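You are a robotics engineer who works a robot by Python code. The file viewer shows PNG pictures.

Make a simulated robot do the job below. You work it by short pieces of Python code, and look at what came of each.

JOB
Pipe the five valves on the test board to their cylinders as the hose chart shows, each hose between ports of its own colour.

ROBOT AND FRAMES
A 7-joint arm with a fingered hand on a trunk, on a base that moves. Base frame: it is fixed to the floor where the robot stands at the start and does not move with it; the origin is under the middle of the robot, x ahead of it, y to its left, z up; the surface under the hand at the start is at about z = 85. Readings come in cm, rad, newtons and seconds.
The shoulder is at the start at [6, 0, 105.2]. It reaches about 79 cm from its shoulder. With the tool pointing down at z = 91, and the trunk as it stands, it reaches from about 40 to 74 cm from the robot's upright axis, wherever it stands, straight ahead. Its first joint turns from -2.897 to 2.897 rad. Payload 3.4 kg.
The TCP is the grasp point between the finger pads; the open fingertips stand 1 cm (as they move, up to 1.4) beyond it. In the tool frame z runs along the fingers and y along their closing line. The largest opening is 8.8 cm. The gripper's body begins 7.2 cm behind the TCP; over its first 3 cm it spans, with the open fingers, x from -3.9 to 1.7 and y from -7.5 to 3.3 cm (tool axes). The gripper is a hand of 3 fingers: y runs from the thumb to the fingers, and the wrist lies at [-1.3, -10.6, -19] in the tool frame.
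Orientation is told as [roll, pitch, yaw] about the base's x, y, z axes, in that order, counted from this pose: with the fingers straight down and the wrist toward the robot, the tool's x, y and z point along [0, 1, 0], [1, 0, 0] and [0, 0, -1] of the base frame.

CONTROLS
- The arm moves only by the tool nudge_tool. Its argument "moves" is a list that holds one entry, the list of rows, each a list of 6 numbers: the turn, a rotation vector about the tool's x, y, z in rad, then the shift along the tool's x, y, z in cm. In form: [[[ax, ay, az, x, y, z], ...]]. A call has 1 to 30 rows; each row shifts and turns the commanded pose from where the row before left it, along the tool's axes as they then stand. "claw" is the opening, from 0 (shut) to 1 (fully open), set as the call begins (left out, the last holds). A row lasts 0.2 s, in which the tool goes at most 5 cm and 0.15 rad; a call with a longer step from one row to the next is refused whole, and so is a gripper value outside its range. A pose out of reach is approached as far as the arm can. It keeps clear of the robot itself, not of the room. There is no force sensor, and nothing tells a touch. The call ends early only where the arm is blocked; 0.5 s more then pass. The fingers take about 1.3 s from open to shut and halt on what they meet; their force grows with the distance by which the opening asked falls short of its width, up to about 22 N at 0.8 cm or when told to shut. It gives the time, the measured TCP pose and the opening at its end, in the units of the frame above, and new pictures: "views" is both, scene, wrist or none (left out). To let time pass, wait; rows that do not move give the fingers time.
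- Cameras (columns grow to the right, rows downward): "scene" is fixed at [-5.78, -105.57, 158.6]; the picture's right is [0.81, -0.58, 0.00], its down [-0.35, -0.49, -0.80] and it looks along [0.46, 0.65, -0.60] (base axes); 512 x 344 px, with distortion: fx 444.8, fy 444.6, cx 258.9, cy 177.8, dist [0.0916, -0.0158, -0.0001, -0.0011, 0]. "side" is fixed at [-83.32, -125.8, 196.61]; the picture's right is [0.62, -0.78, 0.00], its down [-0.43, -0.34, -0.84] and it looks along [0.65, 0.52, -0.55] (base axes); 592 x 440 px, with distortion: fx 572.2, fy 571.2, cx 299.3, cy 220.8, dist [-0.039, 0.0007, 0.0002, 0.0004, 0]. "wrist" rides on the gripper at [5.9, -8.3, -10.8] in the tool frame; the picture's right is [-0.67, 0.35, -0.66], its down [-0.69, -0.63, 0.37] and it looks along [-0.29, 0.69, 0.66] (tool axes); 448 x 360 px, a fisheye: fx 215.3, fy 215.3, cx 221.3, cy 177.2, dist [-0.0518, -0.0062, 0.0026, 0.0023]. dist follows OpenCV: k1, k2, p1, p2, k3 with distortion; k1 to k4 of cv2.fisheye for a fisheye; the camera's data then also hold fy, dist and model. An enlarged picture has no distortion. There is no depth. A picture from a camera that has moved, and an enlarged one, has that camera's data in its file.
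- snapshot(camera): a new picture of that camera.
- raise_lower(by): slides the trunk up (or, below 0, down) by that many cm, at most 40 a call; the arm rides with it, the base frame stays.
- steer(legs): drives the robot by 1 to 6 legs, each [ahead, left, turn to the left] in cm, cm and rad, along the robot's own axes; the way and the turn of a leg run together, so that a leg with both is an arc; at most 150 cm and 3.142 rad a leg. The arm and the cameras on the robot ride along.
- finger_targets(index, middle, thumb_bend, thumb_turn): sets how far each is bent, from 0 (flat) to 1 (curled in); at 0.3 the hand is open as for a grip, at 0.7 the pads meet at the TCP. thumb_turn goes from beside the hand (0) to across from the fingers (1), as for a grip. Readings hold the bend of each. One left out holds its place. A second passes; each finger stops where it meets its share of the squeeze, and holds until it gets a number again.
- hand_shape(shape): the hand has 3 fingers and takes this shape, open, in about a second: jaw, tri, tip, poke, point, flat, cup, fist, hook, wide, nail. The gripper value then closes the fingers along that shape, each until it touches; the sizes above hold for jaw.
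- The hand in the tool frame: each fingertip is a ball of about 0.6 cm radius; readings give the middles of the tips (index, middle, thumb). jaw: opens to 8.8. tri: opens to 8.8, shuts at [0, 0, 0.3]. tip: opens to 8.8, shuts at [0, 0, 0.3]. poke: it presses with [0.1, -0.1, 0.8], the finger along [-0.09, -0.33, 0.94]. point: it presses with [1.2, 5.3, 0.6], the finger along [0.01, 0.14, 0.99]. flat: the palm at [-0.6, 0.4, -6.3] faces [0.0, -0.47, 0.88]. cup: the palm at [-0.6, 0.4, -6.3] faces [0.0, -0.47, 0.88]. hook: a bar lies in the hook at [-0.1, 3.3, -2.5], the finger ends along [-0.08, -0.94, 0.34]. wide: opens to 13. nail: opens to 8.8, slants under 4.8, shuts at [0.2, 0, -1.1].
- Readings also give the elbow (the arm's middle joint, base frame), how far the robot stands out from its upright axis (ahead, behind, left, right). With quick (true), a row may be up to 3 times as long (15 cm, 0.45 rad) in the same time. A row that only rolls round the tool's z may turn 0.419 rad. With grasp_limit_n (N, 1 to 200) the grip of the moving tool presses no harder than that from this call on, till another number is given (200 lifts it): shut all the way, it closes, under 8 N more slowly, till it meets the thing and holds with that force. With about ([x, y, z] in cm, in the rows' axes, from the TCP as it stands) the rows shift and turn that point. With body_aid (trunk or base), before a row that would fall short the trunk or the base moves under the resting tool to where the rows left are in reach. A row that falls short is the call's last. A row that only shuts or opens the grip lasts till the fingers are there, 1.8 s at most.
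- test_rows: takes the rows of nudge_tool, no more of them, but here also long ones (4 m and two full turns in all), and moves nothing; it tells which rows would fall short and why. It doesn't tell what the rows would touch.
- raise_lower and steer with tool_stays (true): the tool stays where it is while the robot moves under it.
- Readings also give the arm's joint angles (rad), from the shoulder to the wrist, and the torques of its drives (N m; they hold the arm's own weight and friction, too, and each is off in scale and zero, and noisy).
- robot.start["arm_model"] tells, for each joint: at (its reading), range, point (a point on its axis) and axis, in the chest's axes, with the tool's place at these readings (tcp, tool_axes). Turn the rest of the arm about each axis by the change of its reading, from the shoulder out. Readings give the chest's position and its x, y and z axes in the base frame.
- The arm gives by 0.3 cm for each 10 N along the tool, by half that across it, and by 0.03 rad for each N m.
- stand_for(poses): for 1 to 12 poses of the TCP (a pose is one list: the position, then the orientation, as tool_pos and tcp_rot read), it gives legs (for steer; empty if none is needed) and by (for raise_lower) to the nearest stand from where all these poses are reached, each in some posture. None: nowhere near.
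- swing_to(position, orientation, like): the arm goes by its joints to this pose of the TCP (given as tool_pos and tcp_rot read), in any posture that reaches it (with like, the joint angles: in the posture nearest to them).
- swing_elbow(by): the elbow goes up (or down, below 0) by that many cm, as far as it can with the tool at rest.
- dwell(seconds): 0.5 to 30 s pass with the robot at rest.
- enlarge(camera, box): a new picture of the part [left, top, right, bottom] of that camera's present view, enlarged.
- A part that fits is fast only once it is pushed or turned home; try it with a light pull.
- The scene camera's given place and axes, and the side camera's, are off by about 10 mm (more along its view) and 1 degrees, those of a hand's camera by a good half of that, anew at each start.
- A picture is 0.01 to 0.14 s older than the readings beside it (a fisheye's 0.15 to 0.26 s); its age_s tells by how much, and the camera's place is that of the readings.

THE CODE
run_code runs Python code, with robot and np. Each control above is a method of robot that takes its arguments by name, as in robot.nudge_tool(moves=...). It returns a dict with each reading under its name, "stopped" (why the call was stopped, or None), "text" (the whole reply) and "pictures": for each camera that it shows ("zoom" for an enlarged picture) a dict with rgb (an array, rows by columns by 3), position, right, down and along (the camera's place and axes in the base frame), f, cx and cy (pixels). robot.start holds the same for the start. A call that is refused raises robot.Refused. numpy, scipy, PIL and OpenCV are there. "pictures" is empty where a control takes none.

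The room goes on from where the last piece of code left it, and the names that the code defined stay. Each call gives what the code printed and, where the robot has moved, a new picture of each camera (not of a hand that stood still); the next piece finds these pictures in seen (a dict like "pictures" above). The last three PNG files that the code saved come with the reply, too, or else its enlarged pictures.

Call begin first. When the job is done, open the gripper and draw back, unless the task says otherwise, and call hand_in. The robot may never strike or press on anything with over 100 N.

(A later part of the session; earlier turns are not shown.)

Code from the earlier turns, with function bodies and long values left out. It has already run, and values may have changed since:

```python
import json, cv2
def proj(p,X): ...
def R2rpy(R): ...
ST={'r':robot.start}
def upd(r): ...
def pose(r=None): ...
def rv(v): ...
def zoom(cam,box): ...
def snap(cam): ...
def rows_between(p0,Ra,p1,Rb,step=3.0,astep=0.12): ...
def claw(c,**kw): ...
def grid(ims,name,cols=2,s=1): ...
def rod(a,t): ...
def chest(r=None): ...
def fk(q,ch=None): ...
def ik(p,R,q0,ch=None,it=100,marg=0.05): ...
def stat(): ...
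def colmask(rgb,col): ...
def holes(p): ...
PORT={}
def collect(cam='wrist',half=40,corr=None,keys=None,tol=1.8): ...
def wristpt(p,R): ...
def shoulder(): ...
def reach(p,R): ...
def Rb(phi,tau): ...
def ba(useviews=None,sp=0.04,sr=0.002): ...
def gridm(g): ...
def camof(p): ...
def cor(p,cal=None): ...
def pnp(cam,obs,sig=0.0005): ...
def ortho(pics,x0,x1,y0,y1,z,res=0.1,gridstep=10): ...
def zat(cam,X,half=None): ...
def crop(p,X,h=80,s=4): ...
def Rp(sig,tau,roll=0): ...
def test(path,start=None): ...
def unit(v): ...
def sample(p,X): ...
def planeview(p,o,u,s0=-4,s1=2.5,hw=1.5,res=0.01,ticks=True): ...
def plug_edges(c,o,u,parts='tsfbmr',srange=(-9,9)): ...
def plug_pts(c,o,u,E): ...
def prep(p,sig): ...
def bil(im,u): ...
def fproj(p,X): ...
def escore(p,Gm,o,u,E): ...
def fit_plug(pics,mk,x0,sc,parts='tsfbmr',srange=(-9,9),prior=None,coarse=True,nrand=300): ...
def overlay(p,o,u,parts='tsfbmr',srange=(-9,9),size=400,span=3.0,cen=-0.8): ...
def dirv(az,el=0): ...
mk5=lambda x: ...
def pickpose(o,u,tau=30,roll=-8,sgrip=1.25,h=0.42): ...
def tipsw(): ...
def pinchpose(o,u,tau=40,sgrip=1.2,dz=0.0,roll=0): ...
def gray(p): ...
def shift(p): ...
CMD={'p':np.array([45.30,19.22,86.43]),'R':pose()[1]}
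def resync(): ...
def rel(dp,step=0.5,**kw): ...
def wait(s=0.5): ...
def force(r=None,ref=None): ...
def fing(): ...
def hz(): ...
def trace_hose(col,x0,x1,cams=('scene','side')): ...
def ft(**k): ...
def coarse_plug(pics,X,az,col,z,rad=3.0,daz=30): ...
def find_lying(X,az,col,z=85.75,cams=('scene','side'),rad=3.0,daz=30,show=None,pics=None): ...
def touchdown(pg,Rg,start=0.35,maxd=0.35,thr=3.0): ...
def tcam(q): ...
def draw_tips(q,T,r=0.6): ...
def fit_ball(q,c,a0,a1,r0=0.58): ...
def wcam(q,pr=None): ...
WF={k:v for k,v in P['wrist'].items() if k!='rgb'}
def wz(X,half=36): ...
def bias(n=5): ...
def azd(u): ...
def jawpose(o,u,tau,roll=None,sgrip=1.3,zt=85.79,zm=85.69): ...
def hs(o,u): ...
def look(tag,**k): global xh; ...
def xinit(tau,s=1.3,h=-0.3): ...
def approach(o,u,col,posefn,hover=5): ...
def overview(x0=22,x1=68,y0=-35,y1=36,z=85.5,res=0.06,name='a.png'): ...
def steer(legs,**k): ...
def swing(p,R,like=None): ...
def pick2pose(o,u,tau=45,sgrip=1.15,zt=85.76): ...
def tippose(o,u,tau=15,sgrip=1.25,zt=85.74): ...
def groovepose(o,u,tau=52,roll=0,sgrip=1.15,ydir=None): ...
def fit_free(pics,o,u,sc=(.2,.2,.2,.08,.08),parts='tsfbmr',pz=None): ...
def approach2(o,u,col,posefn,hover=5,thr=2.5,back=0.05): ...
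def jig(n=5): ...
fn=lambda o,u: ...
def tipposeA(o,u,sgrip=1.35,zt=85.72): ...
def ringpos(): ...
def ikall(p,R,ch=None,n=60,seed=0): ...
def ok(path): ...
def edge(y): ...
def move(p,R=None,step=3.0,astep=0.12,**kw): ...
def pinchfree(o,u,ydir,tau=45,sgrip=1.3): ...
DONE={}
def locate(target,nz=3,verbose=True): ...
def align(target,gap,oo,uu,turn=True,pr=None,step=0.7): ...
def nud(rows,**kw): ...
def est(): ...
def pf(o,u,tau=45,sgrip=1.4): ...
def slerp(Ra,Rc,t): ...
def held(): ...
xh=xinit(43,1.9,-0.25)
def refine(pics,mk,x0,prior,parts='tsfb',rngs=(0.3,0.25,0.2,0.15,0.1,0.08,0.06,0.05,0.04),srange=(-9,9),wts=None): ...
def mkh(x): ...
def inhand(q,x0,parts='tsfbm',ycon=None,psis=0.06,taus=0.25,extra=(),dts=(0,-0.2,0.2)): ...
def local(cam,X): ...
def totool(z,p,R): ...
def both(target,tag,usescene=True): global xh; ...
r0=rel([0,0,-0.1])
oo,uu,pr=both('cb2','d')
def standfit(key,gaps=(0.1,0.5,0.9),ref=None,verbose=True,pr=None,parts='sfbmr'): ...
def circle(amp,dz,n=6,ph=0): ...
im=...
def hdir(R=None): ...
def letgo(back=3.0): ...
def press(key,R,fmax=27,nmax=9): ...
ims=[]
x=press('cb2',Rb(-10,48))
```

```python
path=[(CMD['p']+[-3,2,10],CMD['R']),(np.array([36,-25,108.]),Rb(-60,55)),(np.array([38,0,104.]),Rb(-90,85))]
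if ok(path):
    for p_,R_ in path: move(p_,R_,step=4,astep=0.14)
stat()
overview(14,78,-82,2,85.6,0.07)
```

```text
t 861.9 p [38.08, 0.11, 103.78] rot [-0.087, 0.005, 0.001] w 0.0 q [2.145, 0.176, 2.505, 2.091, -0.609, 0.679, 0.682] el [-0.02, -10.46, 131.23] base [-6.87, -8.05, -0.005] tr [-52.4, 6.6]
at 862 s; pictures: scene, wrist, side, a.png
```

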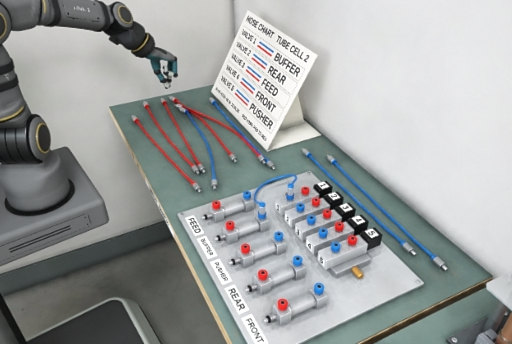

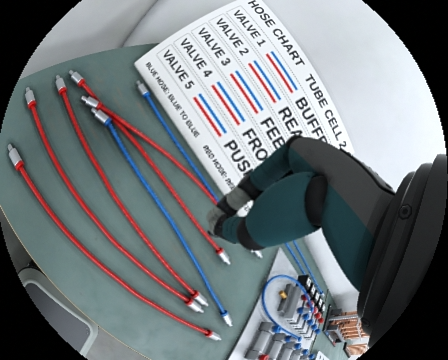

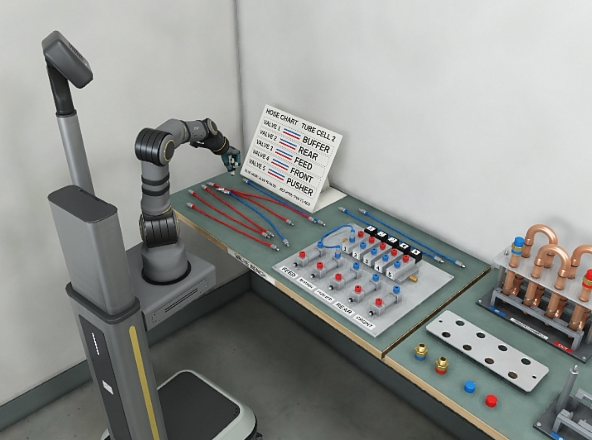

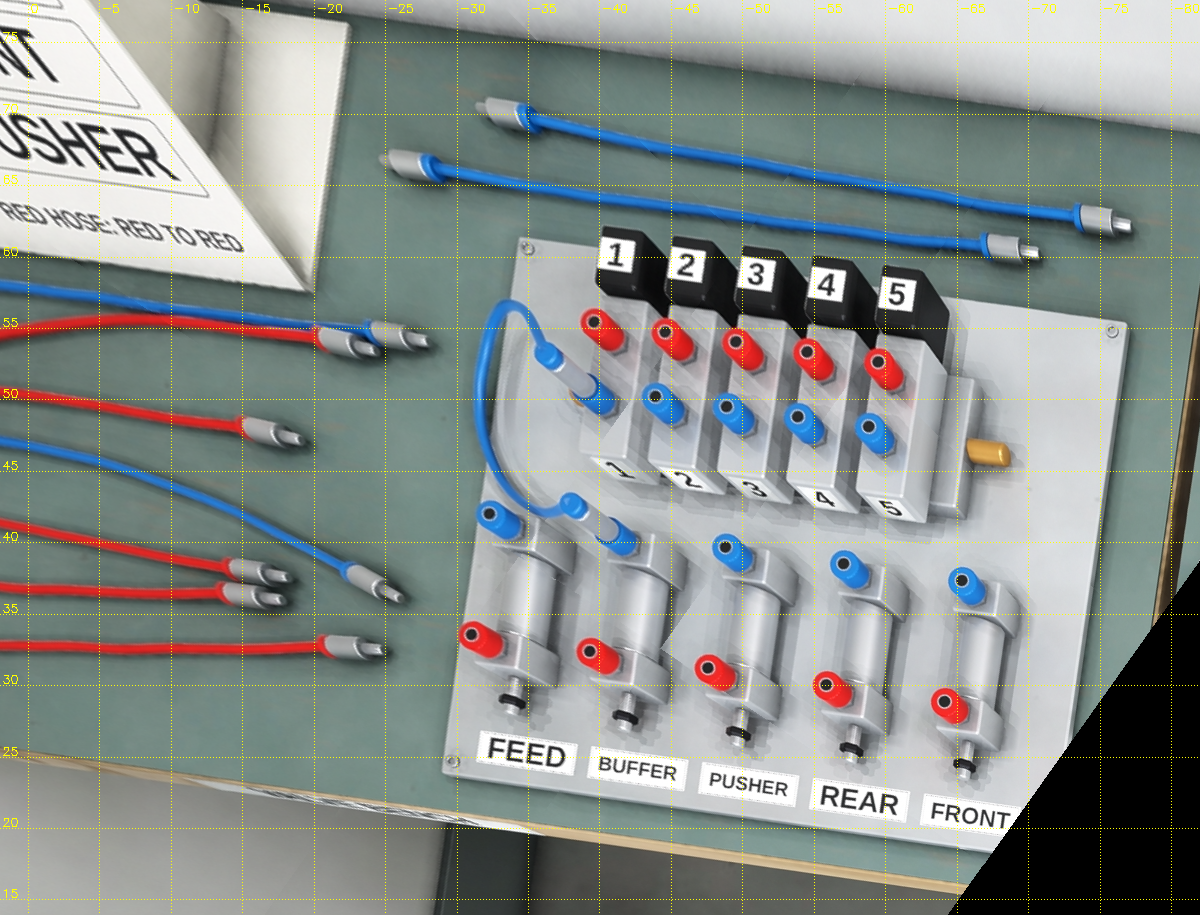

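```python
def goodq(p,R,n=24):
    s=ikall(p,R,n=n); s=[a for a in s if a[2][1]>0]
    s=sorted(s,key=lambda a:-(min(a[0],0.6)+0.02*(a[1]-120)-0.15*abs(a[2][2])-0.15*abs(a[2][4])))
    return s[0][2] if s else None
def pick(X,az,col,z=85.75,tau=45,sgrip=1.55,rad=2.5,daz=25,sw=True,lift=3,cams=('scene','side'),op=0.27):
    global xh
    o,u=find_lying(np.array(X,float),az,col,z=z,rad=rad,daz=daz,show=ims,cams=cams); o=o-[0.25,0,0]
    fn=lambda o,u:tippose(o,u,tau,sgrip,85.72); pg,Rg=fn(o,u)
    claw(op)
    if sw:
        q=goodq(pg+[0,0,10],Rg); swing(pg+[0,0,10],Rg,like=q)
    if not ok([(pg+[0,0,5],Rg),(pg,Rg)]): return False
    o,u=approach2(o,u,col,fn,back=0.09)
    claw(0.0,grasp_limit_n=10); wait()
    xh=xinit(tau,sgrip+0.2,-0.2); xh[1]=-0.1
    if not held(): print('not held',ST['r']['width'],ST['r']['fingertips']); ims.append(hz()); return False
    rel([0,0,1.2],step=0.6); rel([0,0,lift-1.2],step=1.2); look('lift'); return held()
def look(tag,**k):
    global xh,oo,uu
    xh,oo,uu,s,im=inhand(hz(),xh,**k); r=ST['r']
    cv2.putText(im,tag,(5,20),0,0.6,(0,255,255),2); ims.append(im)
    print(tag,'t',r['time_s'],'o',oo,'h,s',np.array(hs(oo,uu)),'tau,psi',np.degrees(xh[3:]),'sc %.2f'%s,'w',r['width'],np.array(r['fingertips'])[[0,2]].round(2).tolist()); return oo,uu
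ims=[]
print(pick([33.8,19.5],88,'r')); stat()
grid(ims,'a.png',3)
```

```text
plug [33.77 20.31 85.75] az 87.1 scores 5.7 0.47
plug [33.5  20.13 85.75] az 87.9 scores 2.5 0.42
touch [(0.22, np.float64(-1.0)), (0.14, np.float64(-0.2)), (0.06, np.float64(1.7)), (-0.02, np.float64(2.4)), (-0.1, np.float64(5.6))] tips [85.95 88.49 86.06]
lift t 879.7 o [ 1.11 -0.06  1.5 ] h,s [-0.31  1.84] tau,psi [43.97 -0.66] sc 0.53 w 0.45 [[0.09, 1.0, 0.42], [0.11, -1.2, 0.3]]
True
t 879.7 p [33.45, 18.39, 88.82] rot [0.782, -0.003, -0.035] w 0.45 q [-0.709, 0.326, -0.206, 2.428, -0.372, -0.609, 1.271] el [8.21, -1.24, 128.75] base [-6.87, -8.05, -0.005] tr [-52.4, 6.6]
at 880 s; pictures: scene, wrist, side, a.png
```

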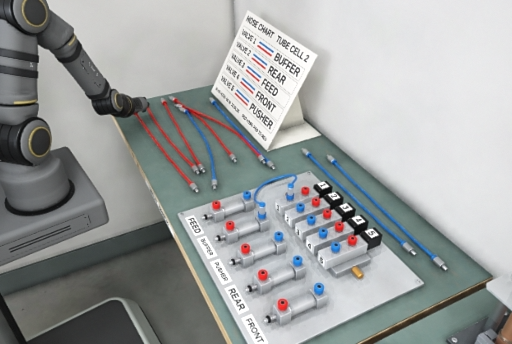

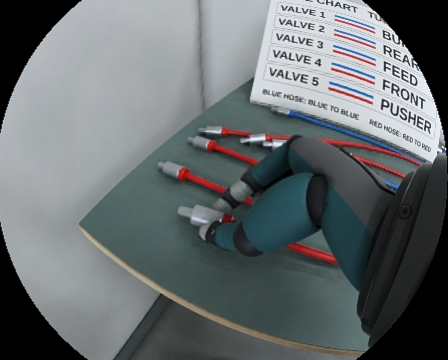

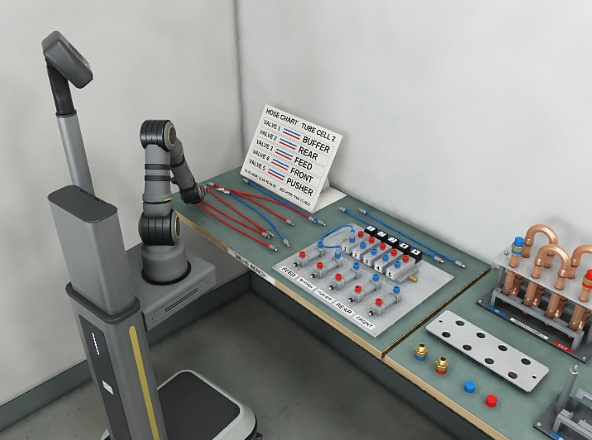

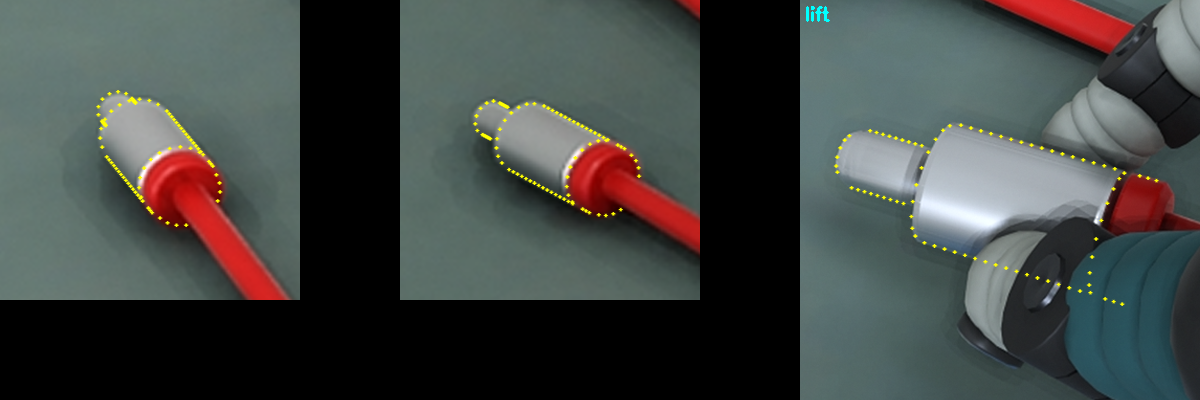

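```python
Ra=CMD['R'].copy(); Rc=Rb(-92,44)
path=[(np.array([33.5,16,100.]),slerp(Ra,Rc,0.3)),(np.array([32,11,112.]),slerp(Ra,Rc,0.55)),(np.array([30.5,6,122.5]),slerp(Ra,Rc,0.75)),(np.array([31,-12,124.]),slerp(Ra,Rc,0.85)),(np.array([32,-32,121.]),Rc),(np.array([42,-39,110.]),Rb(-75,44)),(PORT['vr1']+[0,0,5.5],Rb(-60,44))]
print(test(path+[(PORT['vr1']+[0,0,1.5],Rb(-60,44))]))
def run(path,step=2.5,astep=0.1,looks=()):
    for i,(p_,R_) in enumerate(path):
        r=move(p_,R_,step=step,astep=astep)
        if r['bad']: return False
        if i in looks: look('w%d'%i,dts=(0,))
        if not held(): print('lost at',i,r['width'],r['fingertips']); return False
    return True
ims=[]
if ok(path):
    print(run(path[:4],looks=(0,2))); stat(); ims.append(snap('scene')); grid(ims,'a.png',3)
```

```text
every row is in reach
fingertips at the last pose, as now bent (base frame): [[51.1, -44.9, 92.7], [48.5, -42.8, 96.9], [49.2, -45.9, 92.8]]
w0 t 882.5 o [1.39 0.01 1.14] h,s [-0.27  1.78] tau,psi [30.82  4.15] sc 0.48 w 0.45 [[0.01, 1.04, 0.44], [0.12, -1.16, 0.3]]
w2 t 886.6 o [ 1.56 -0.23  1.34] h,s [-0.59  1.97] tau,psi [23.86  0.25] sc 0.13 w 0.54 [[0.07, 0.67, 0.25], [0.1, -0.91, 0.22]]
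lost at 2 0.54 [[0.07, 0.67, 0.25], [-0.71, -0.27, -4.91], [0.1, -0.91, 0.22]]
False
t 886.6 p [30.47, 5.81, 122.45] rot [-0.406, 0.006, -0.031] w 0.54 q [-1.859, -0.246, -0.866, 1.524, -0.932, 1.66, 0.744] el [2.63, -11.67, 130.69] base [-6.87, -8.05, -0.005] tr [-52.4, 6.6]
at 887 s; pictures: scene, wrist, side, a.png
```

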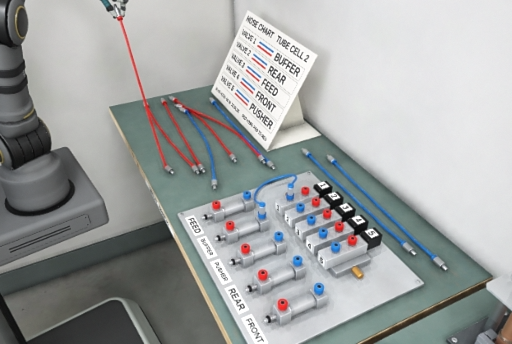

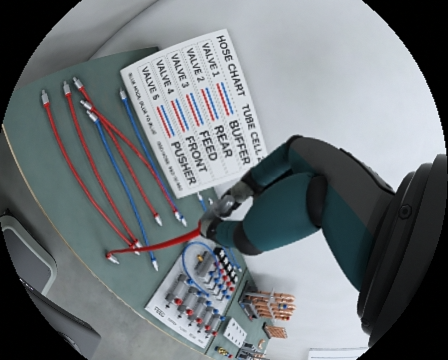

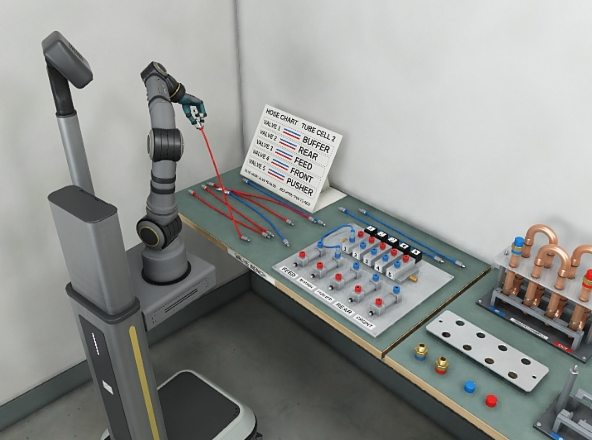

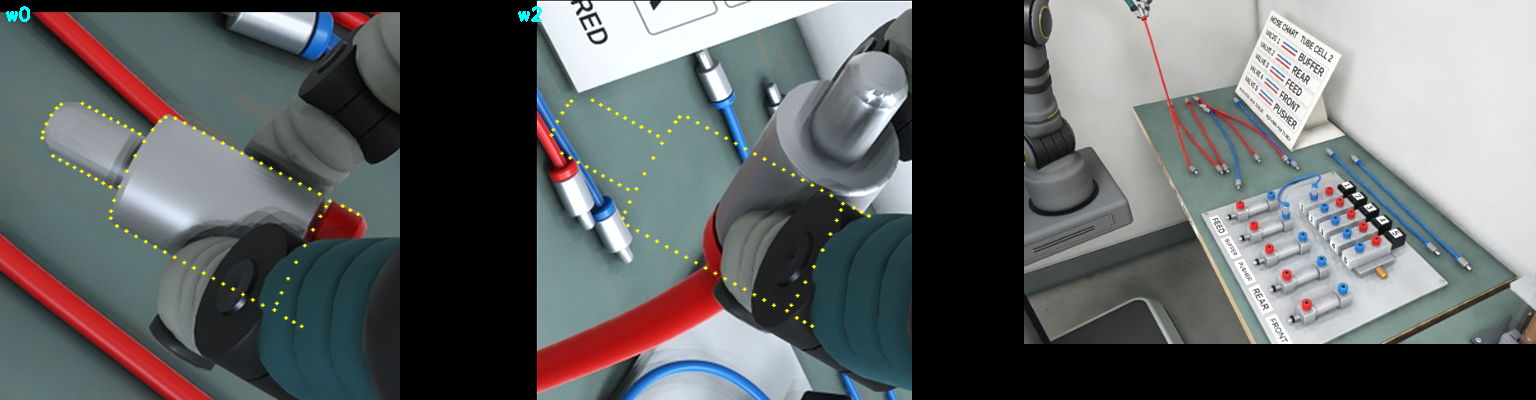

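```python
ims=[]
path=[(np.array([32,16,110.]),slerp(Ra,Rc,0.6)),(np.array([33,23,98.]),slerp(Ra,Rc,0.5)),(np.array([33,25,90.]),slerp(Ra,Rc,0.5))]
if ok(path):
    for p_,R_ in path: r=move(p_,R_,step=2.5,astep=0.1); ims.append(hz()); print(r['width'],r['fingertips'])
    for f_ in (4,2):
        claw(0.0,grasp_limit_n=f_); r=wait(1.0); ims.append(hz()); print(f_,r['width'],r['fingertips'])
    ims.append(zat('scene',CMD['p']))
grid(ims,'a.png',3)
```

```text
0.54 [[0.23, 0.67, 0.35], [-0.71, -0.27, -4.91], [0.14, -0.72, 0.21]]
0.48 [[0.06, 0.88, 0.44], [-0.71, -0.27, -4.91], [0.14, -0.72, 0.21]]
0.57 [[0.16, 0.76, 0.24], [-0.64, -0.27, -4.79], [0.15, -0.89, 0.15]]
4 0.57 [[0.11, 0.96, 0.45], [-0.7, -0.37, -4.46], [0.15, -0.89, 0.15]]
2 0.5 [[0.11, 0.75, 0.4], [-0.66, -0.23, -4.39], [0.07, -1.02, 0.24]]
at 896 s; pictures: scene, wrist, side, a.png
```

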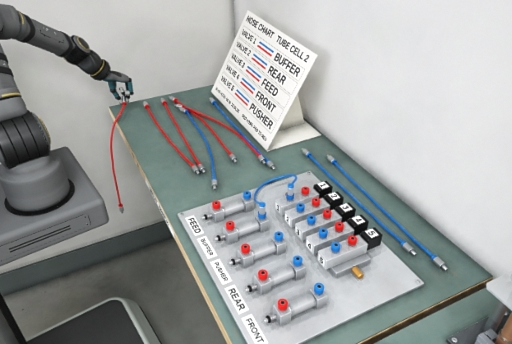

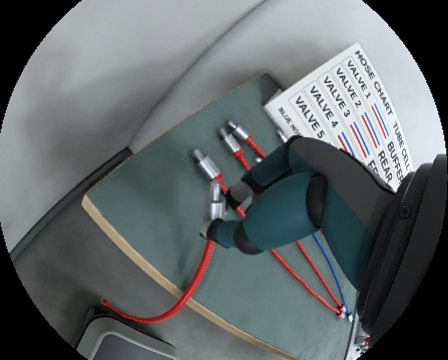

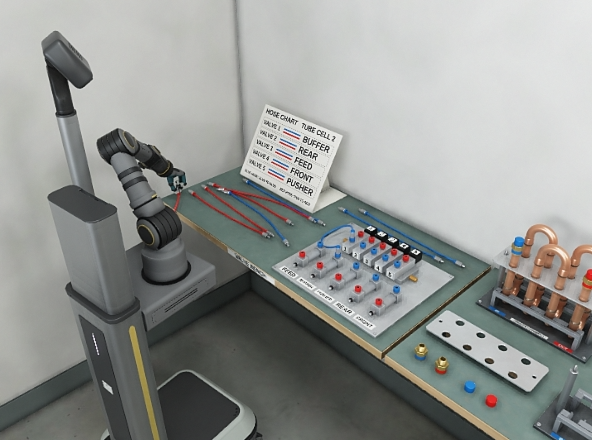

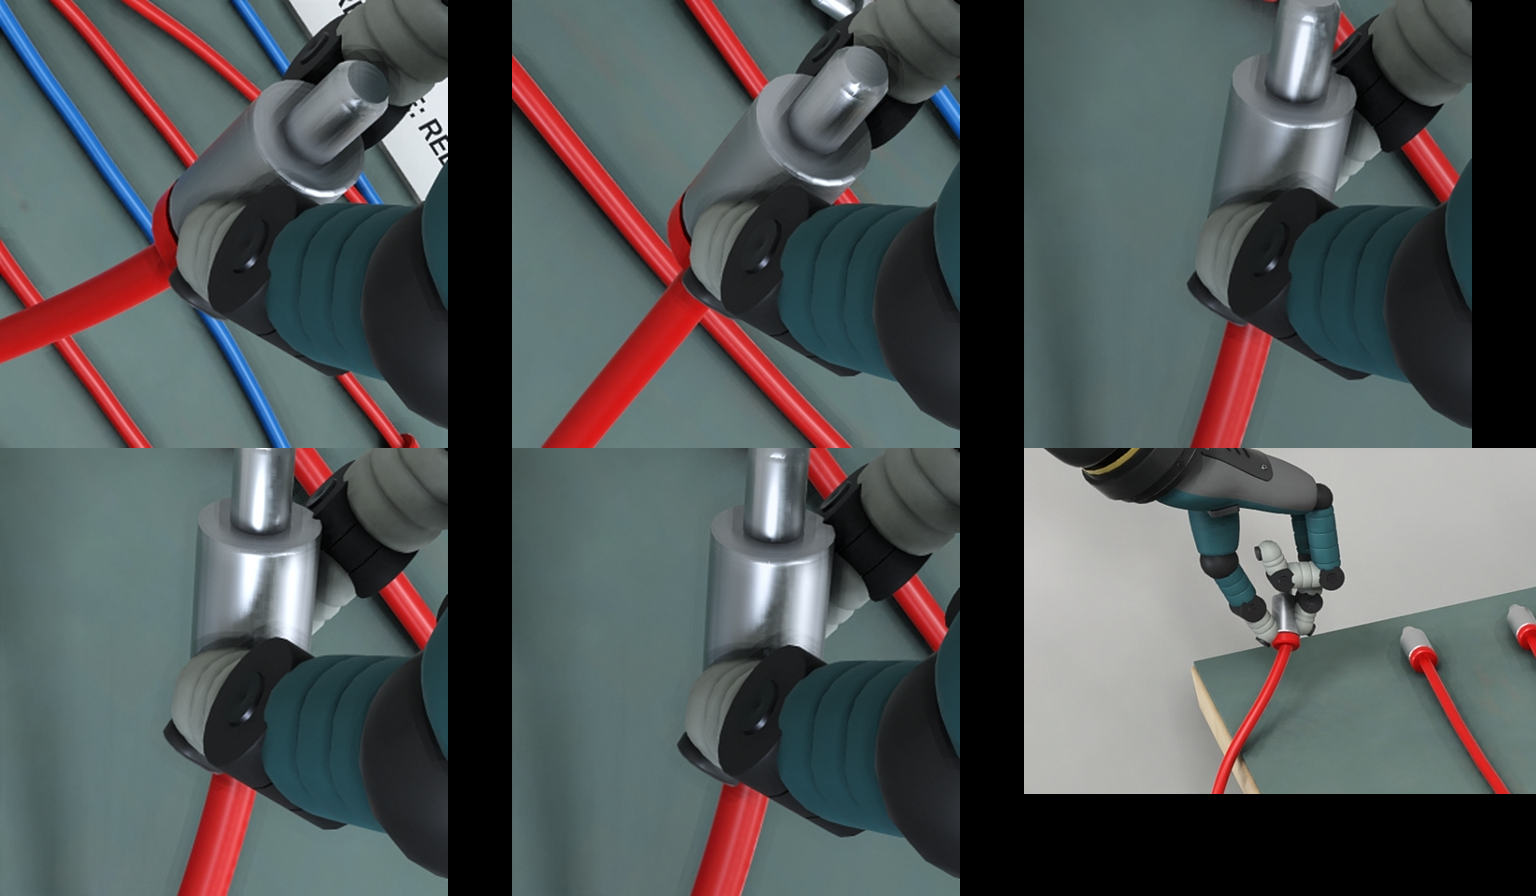

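```python
claw(0.0,grasp_limit_n=10); ims=[]
Rm=slerp(Ra,Rc,0.5)
path=[(np.array([36,22,96.]),Rm),(np.array([38,18,106.]),Rm),(np.array([38,14,116.]),Rm),(np.array([37,10,126.]),Rm)]
if ok(path):
    for p_,R_ in path: r=move(p_,R_,step=2.0,astep=0.1); ims.append(snap('scene')); print(r['width'],r['fingertips'])
    wait(1); ims.append(hz()); ims.append(zat('side',np.array([33,10,90.]),60))
grid(ims,'a.png',3)
```

```text
0.45 [[0.17, 0.71, 0.33], [-0.72, -0.17, -4.79], [0.15, -0.86, 0.22]]
0.46 [[0.17, 0.71, 0.33], [-0.71, -0.17, -4.89], [0.15, -0.86, 0.22]]
0.71 [[0.17, 0.71, 0.33], [-0.66, -0.26, -4.91], [0.15, -0.86, 0.22]]
0.61 [[0.13, 0.7, 0.32], [-0.67, -0.31, -4.65], [0.33, -0.87, 0.19]]
at 907 s; pictures: scene, wrist, side, a.png
```

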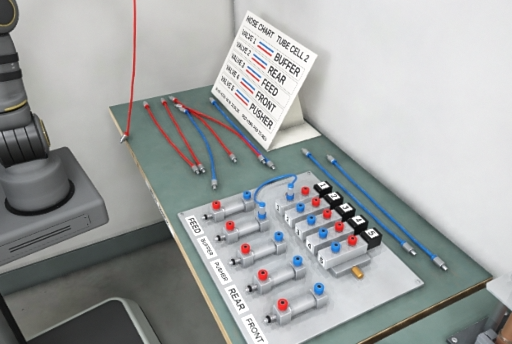

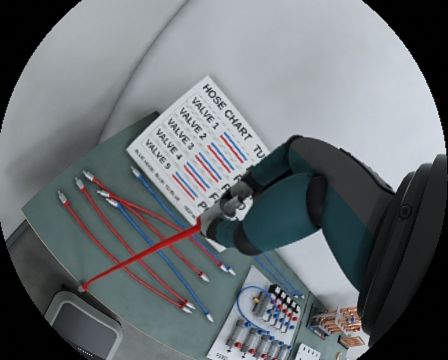

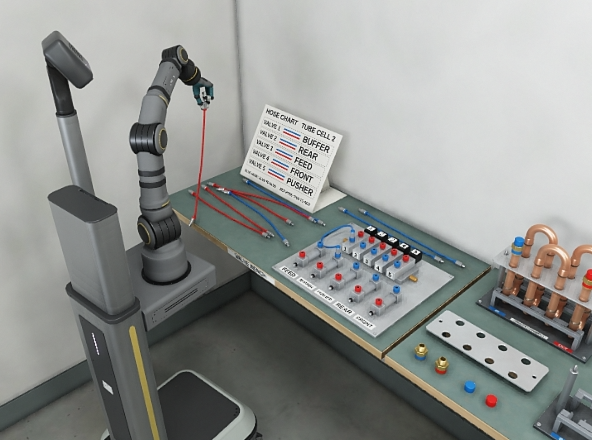

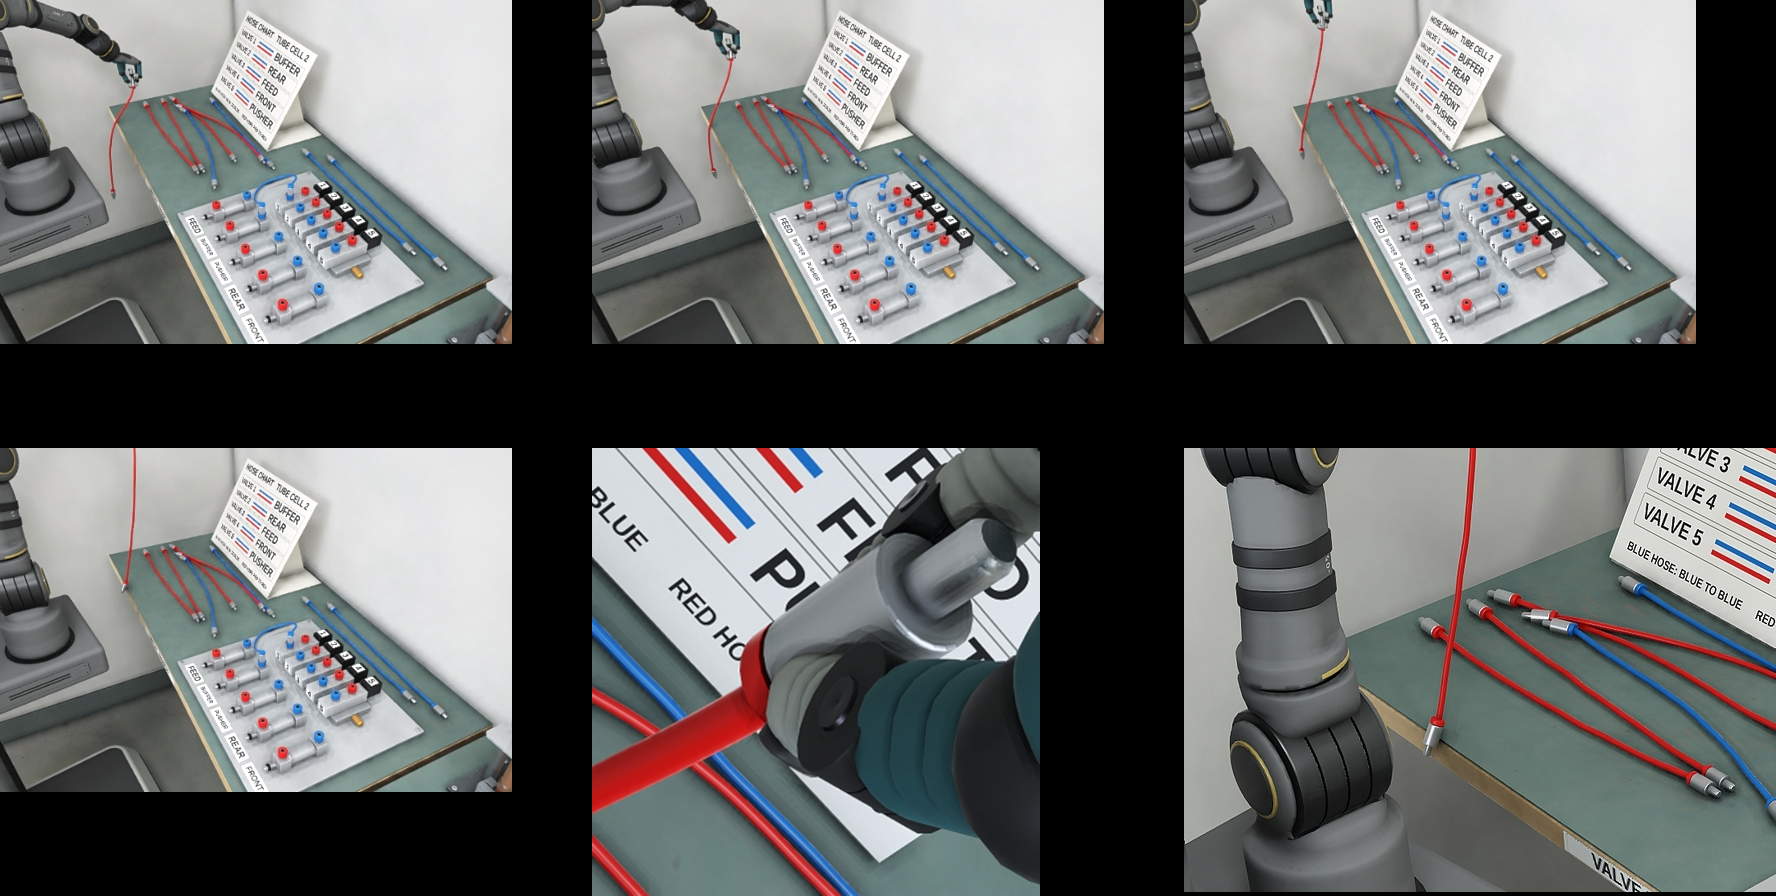

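```python
ims=[]
path=[(np.array([32,11,127.]),Rm),(np.array([31,11,130.5]),Rm),(np.array([34,8,130.5]),Rm)]
if ok(path):
    for p_,R_ in path: r=move(p_,R_,step=0.8,astep=0.1); ims.append(zat('side',np.array([33,10,90.]),60)); print(r['width'],r['fingertips'])
    wait(1); ims.append(zat('side',np.array([33,10,90.]),60)); ims.append(zat('scene',np.array([33,10,90.]),50))
grid(ims,'a.png',3)
```

```text
0.62 [[0.13, 0.7, 0.32], [-0.67, -0.31, -4.65], [0.09, -0.95, 0.21]]
0.62 [[0.13, 0.7, 0.32], [-0.67, -0.31, -4.65], [0.09, -0.95, 0.21]]
0.62 [[0.13, 0.7, 0.32], [-0.67, -0.31, -4.65], [0.09, -0.95, 0.21]]
at 915 s; pictures: scene, wrist, side, a.png
```

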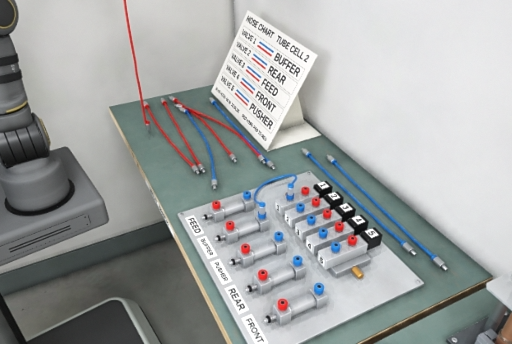

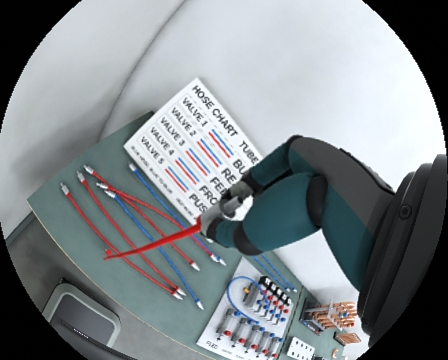

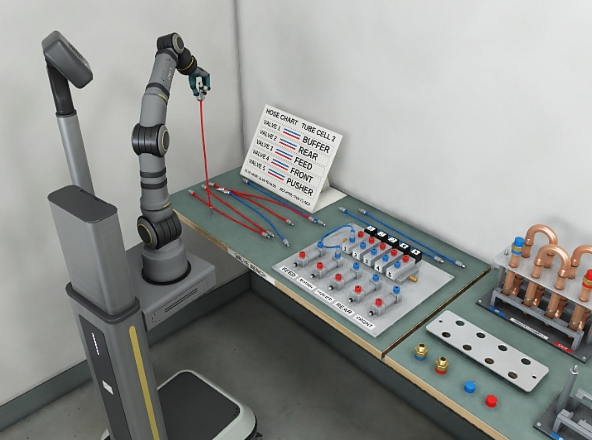

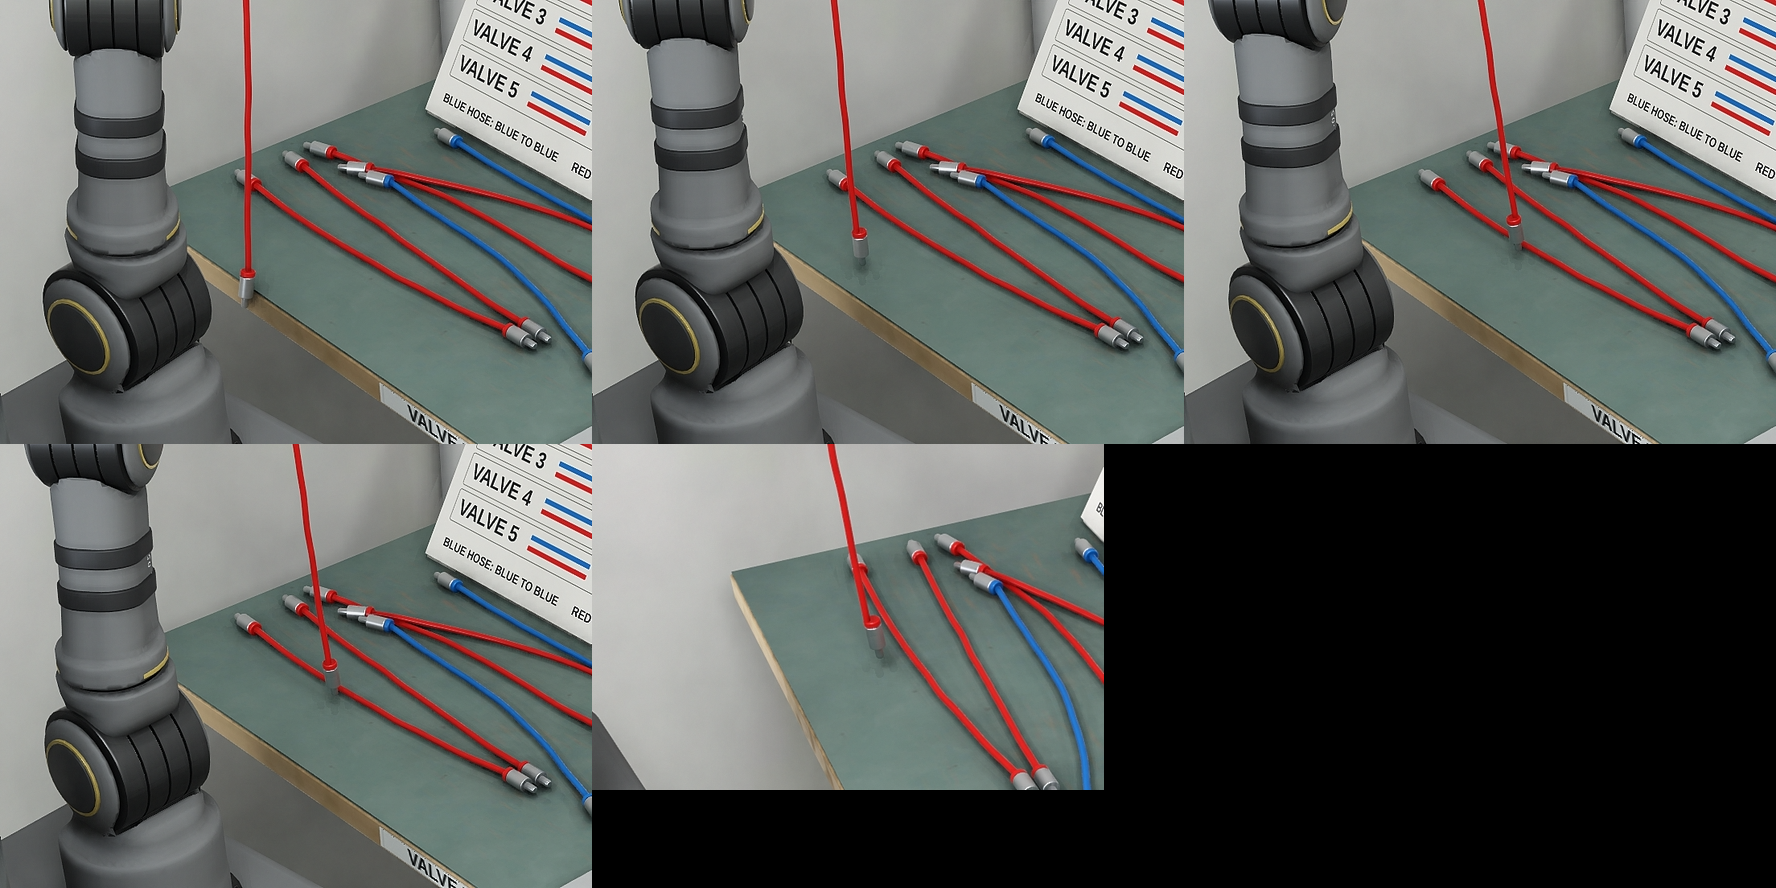

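```python
ims=[]
Rv=Rp(90,0)
path=[(np.array([34.8,17,130.5]),Rv),(np.array([34.8,14,128.]),Rv),(np.array([34.8,7,126.]),Rv),(np.array([34.5,-3,121.5]),Rv),(np.array([34,-12,114]),Rv),(np.array([33.3,-19,104]),Rv),(np.array([32.6,-23,94]),Rv),(np.array([32.3,-24.2,88]),Rv)]
if ok(path):
    for i,(p_,R_) in enumerate(path):
        r=move(p_,R_,step=1.5,astep=0.1)
        if i in (2,5): ims.append(snap('scene'))
    print(r['width'],r['fingertips']); ims.append(hz()); ims.append(zat('scene',CMD['p']))
grid(ims,'a.png',2)
```

```text
0.28 [[0.11, 0.36, 0.3], [-0.68, -0.21, -4.82], [0.11, -0.63, 0.25]]
at 934 s; pictures: scene, wrist, side, a.png
```

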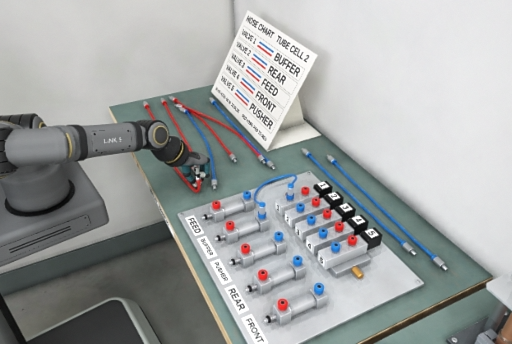

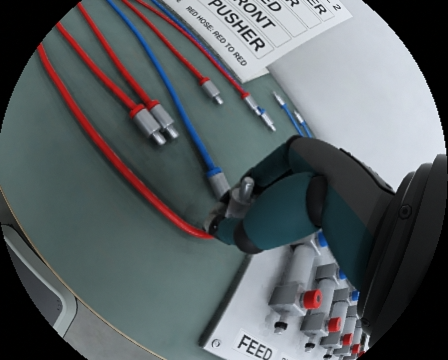

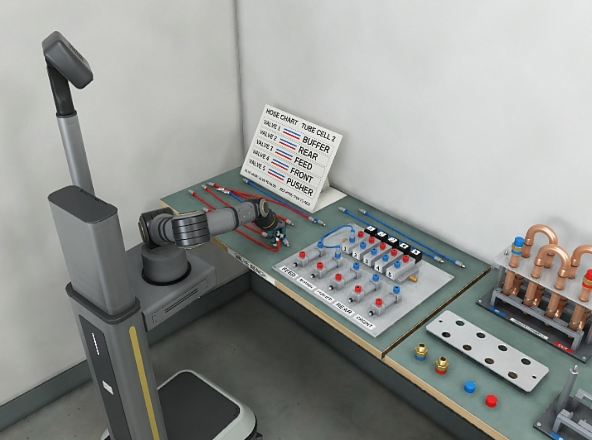

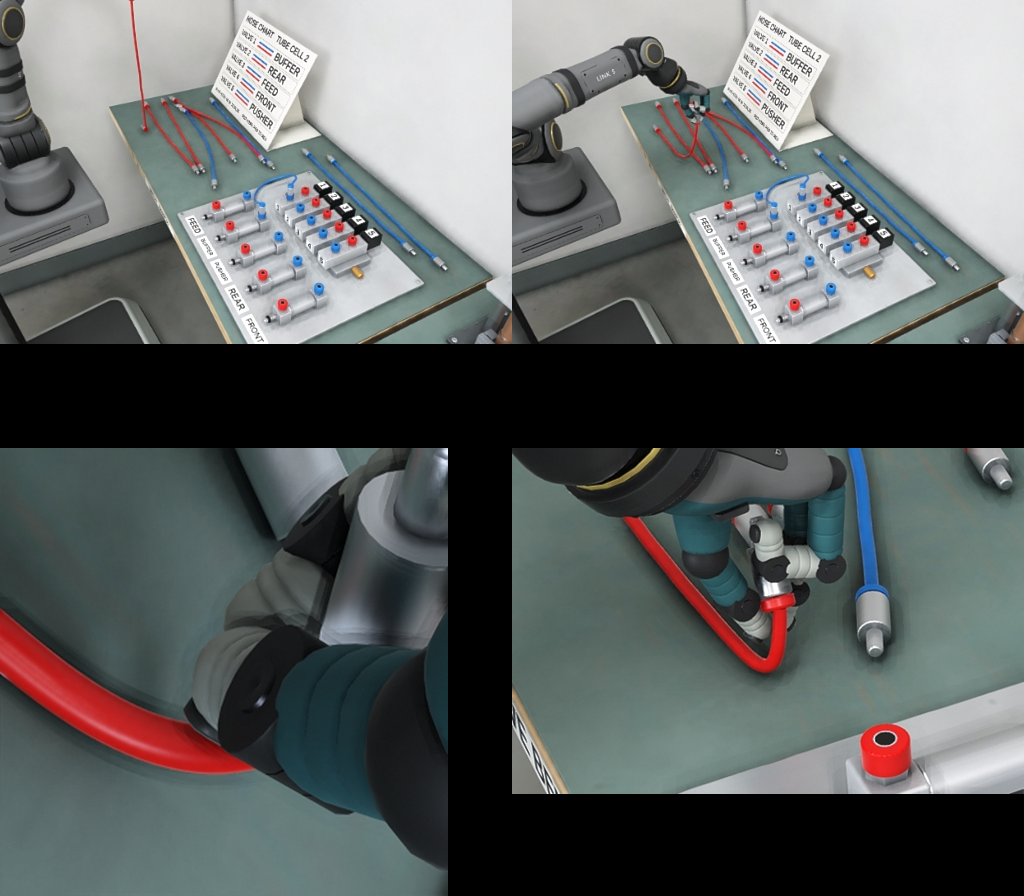

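```python
move(np.array([32.3,-23.5,87.0]),Rp(90,10),step=0.7); claw(0.45); wait(); move(np.array([32.3,-21,94.]),step=1.5); claw(0.27); move(np.array([36,-6,106.]),step=3); wait()
overview(22,62,-35,30,85.6,0.06)
```

```text
at 943 s; pictures: scene, wrist, side, a.png
```

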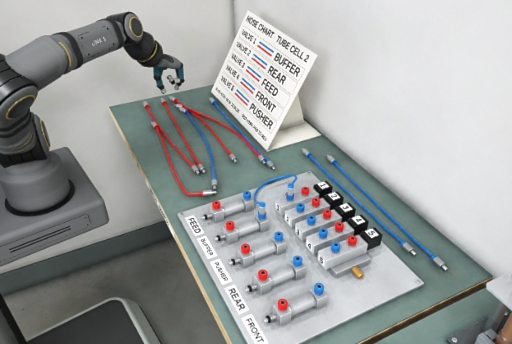

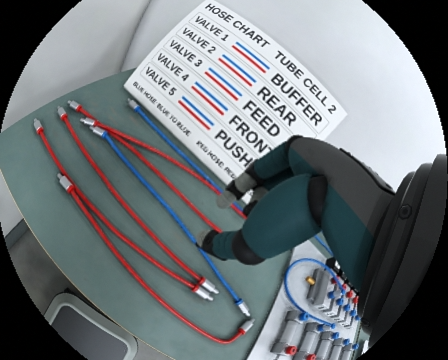

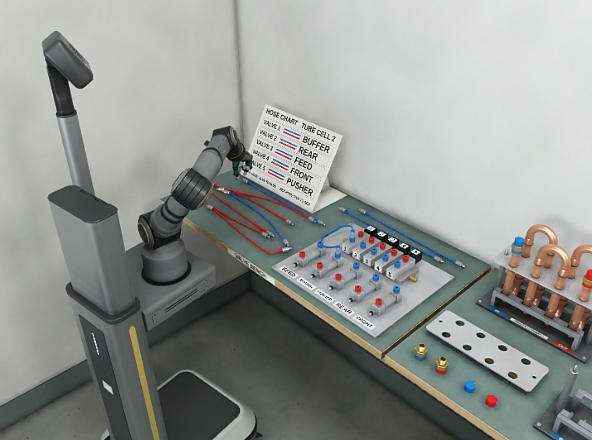

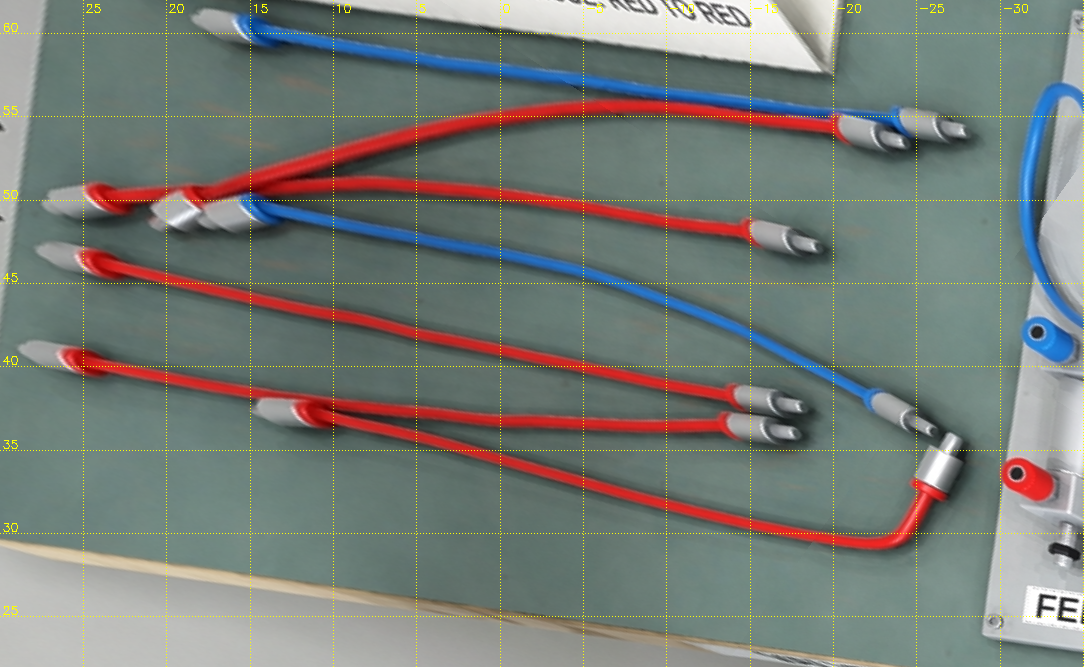

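```python
def Ru(u,ydir,tp):
    "tool axes for a plug axis u that lies at angle tp (deg) from tool x toward tool z"
    u=unit(np.array(u,float)); y=unit(ydir-u*(u@ydir)); n=np.cross(y,u); t=np.radians(tp)
    return np.c_[u*np.cos(t)+n*np.sin(t),y,u*np.sin(t)-n*np.cos(t)]
def az(a,el=0): a,el=np.radians([a,el]); return np.array([np.cos(a)*np.cos(el),np.sin(a)*np.cos(el),np.sin(el)])
DN=np.array([0,0,-1.])
print(Ru(DN,az(82),45)-Rb(-8,45))
ims=[]; o,u=find_lying(np.array([47.6,-17.]),-100,'r',show=ims)
pg,Rg=tipposeA(o,u,40); print(pg,Rg,Ru(u,az(azd(u)+90),140))
grid(ims,'a.png',2)
```

```text
[[ 0.  0.  0.]
 [ 0.  0. -0.]
 [ 0.  0.  0.]]
plug [ 47.36 -18.1   85.75] az -102.8 scores 4.8 0.48
[56.24 20.88 86.  ] [[ 0.22  0.98  0.  ]
 [ 0.98 -0.22  0.  ]
 [ 0.    0.   -1.  ]] [[ 0.17  0.98 -0.14]
 [ 0.75 -0.22 -0.63]
 [-0.64  0.   -0.77]]
at 943 s; pictures: a.png
```

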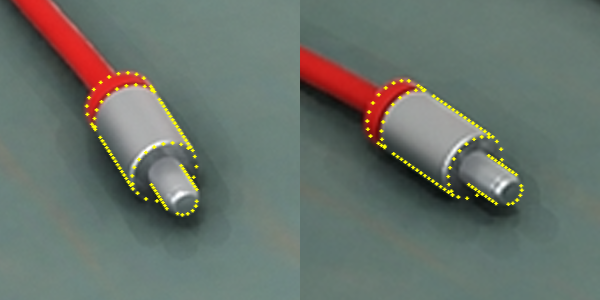

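```python
def poseG(o,u,tp,sgrip,zt=85.72):
    "pinch of a lying plug; tp<90: stem to tool +x, tp>90: stem to tool -x"
    R=Ru(u,az(azd(u)+(90 if tp>90 else -90)),tp); m=R@np.array([0.05,-0.05,0.3]); p=o-sgrip*u-m; p[2]=(o[2]-85.75)+zt-m[2]; return p,R
def xin(tp,s):
    u=np.array([np.cos(np.radians(tp)),0,np.sin(np.radians(tp))]); return np.r_[np.array([0.05,-0.08,0.33])+s*u,np.radians(tp),0]
def pick(X,az_,col,z=85.75,tp=45,sgrip=1.8,rad=2.5,daz=25,sw=True,lift=3,cams=('scene','side'),op=0.27,then=(),ou=None):
    global xh
    if ou is None: o,u=find_lying(np.array(X,float),az_,col,z=z,rad=rad,daz=daz,show=ims,cams=cams); o=o-[0.25,0,0]
    else: o,u=ou
    fn=lambda o,u:poseG(o,u,tp,sgrip); pg,Rg=fn(o,u)
    claw(op)
    if sw:
        q=goodq(pg+[0,0,10],Rg); swing(pg+[0,0,10],Rg,like=q)
    if not ok([(pg+[0,0,5],Rg),(pg,Rg),(pg+[0,0,3],Rg)]+list(then)): return False
    o,u=approach2(o,u,col,fn,back=0.09)
    claw(0.0,grasp_limit_n=10); wait()
    xh=xin(tp,sgrip)
    if not held(): print('not held',ST['r']['width'],ST['r']['fingertips']); ims.append(hz()); return False
    rel([0,0,1.2],step=0.6); rel([0,0,lift-1.2],step=1.2); look('lift',parts='tsfbmr'); return held()
steer([[2.9,-10,0.005]])
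RA=lambda phi,tau: Ru(DN,az(phi-90),180-tau)
Rd=Ru(az(-92),az(-2),140)
pathA=[(np.array([49,-22,96.]),Rd),(np.array([52,-34,101.]),Rd),(np.array([52,-49,101.]),Rd),(np.array([51,-46,100.]),slerp(Rd,RA(-25,40),0.5)),(PORT['vr1']+[0,0,6],RA(-25,40))]
ims=[]
print(pick([47.5,-17],-102,'r',tp=140,then=pathA+[(PORT['vr1']+[0,0,2],RA(-25,40))])); stat()
grid(ims,'a.png',3)
```

```text
base [-4.03, -18.46, 0.002] None
plug [ 47.36 -18.1   85.75] az -102.8 scores 4.7 0.48
plug [ 47.17 -18.14  85.75] az -101.6 scores 6.0 0.34
touch [(0.22, np.float64(1.4)), (0.14, np.float64(-0.4)), (0.06, np.float64(-0.8)), (-0.02, np.float64(0.8)), (-0.1, np.float64(2.5))] tips [85.62 89.39 85.83]
lift t 959.5 o [-1.38 -0.04  1.23] h,s [0.23 1.83] tau,psi [145.48  -2.83] sc 0.33 w 0.82 [[0.07, 1.11, 0.46], [0.0, -1.14, 0.34]]
True
t 959.5 p [47.6, -16.34, 88.93] rot [-0.7, 0.0, -0.207] w 0.82 q [-0.541, 0.585, -0.19, 1.827, -1.155, 0.859, 1.215] el [16.84, -9.97, 125.06] base [-4.03, -18.45, 0.002] tr [-52.4, 6.6]
at 960 s; pictures: scene, wrist, side, a.png
```

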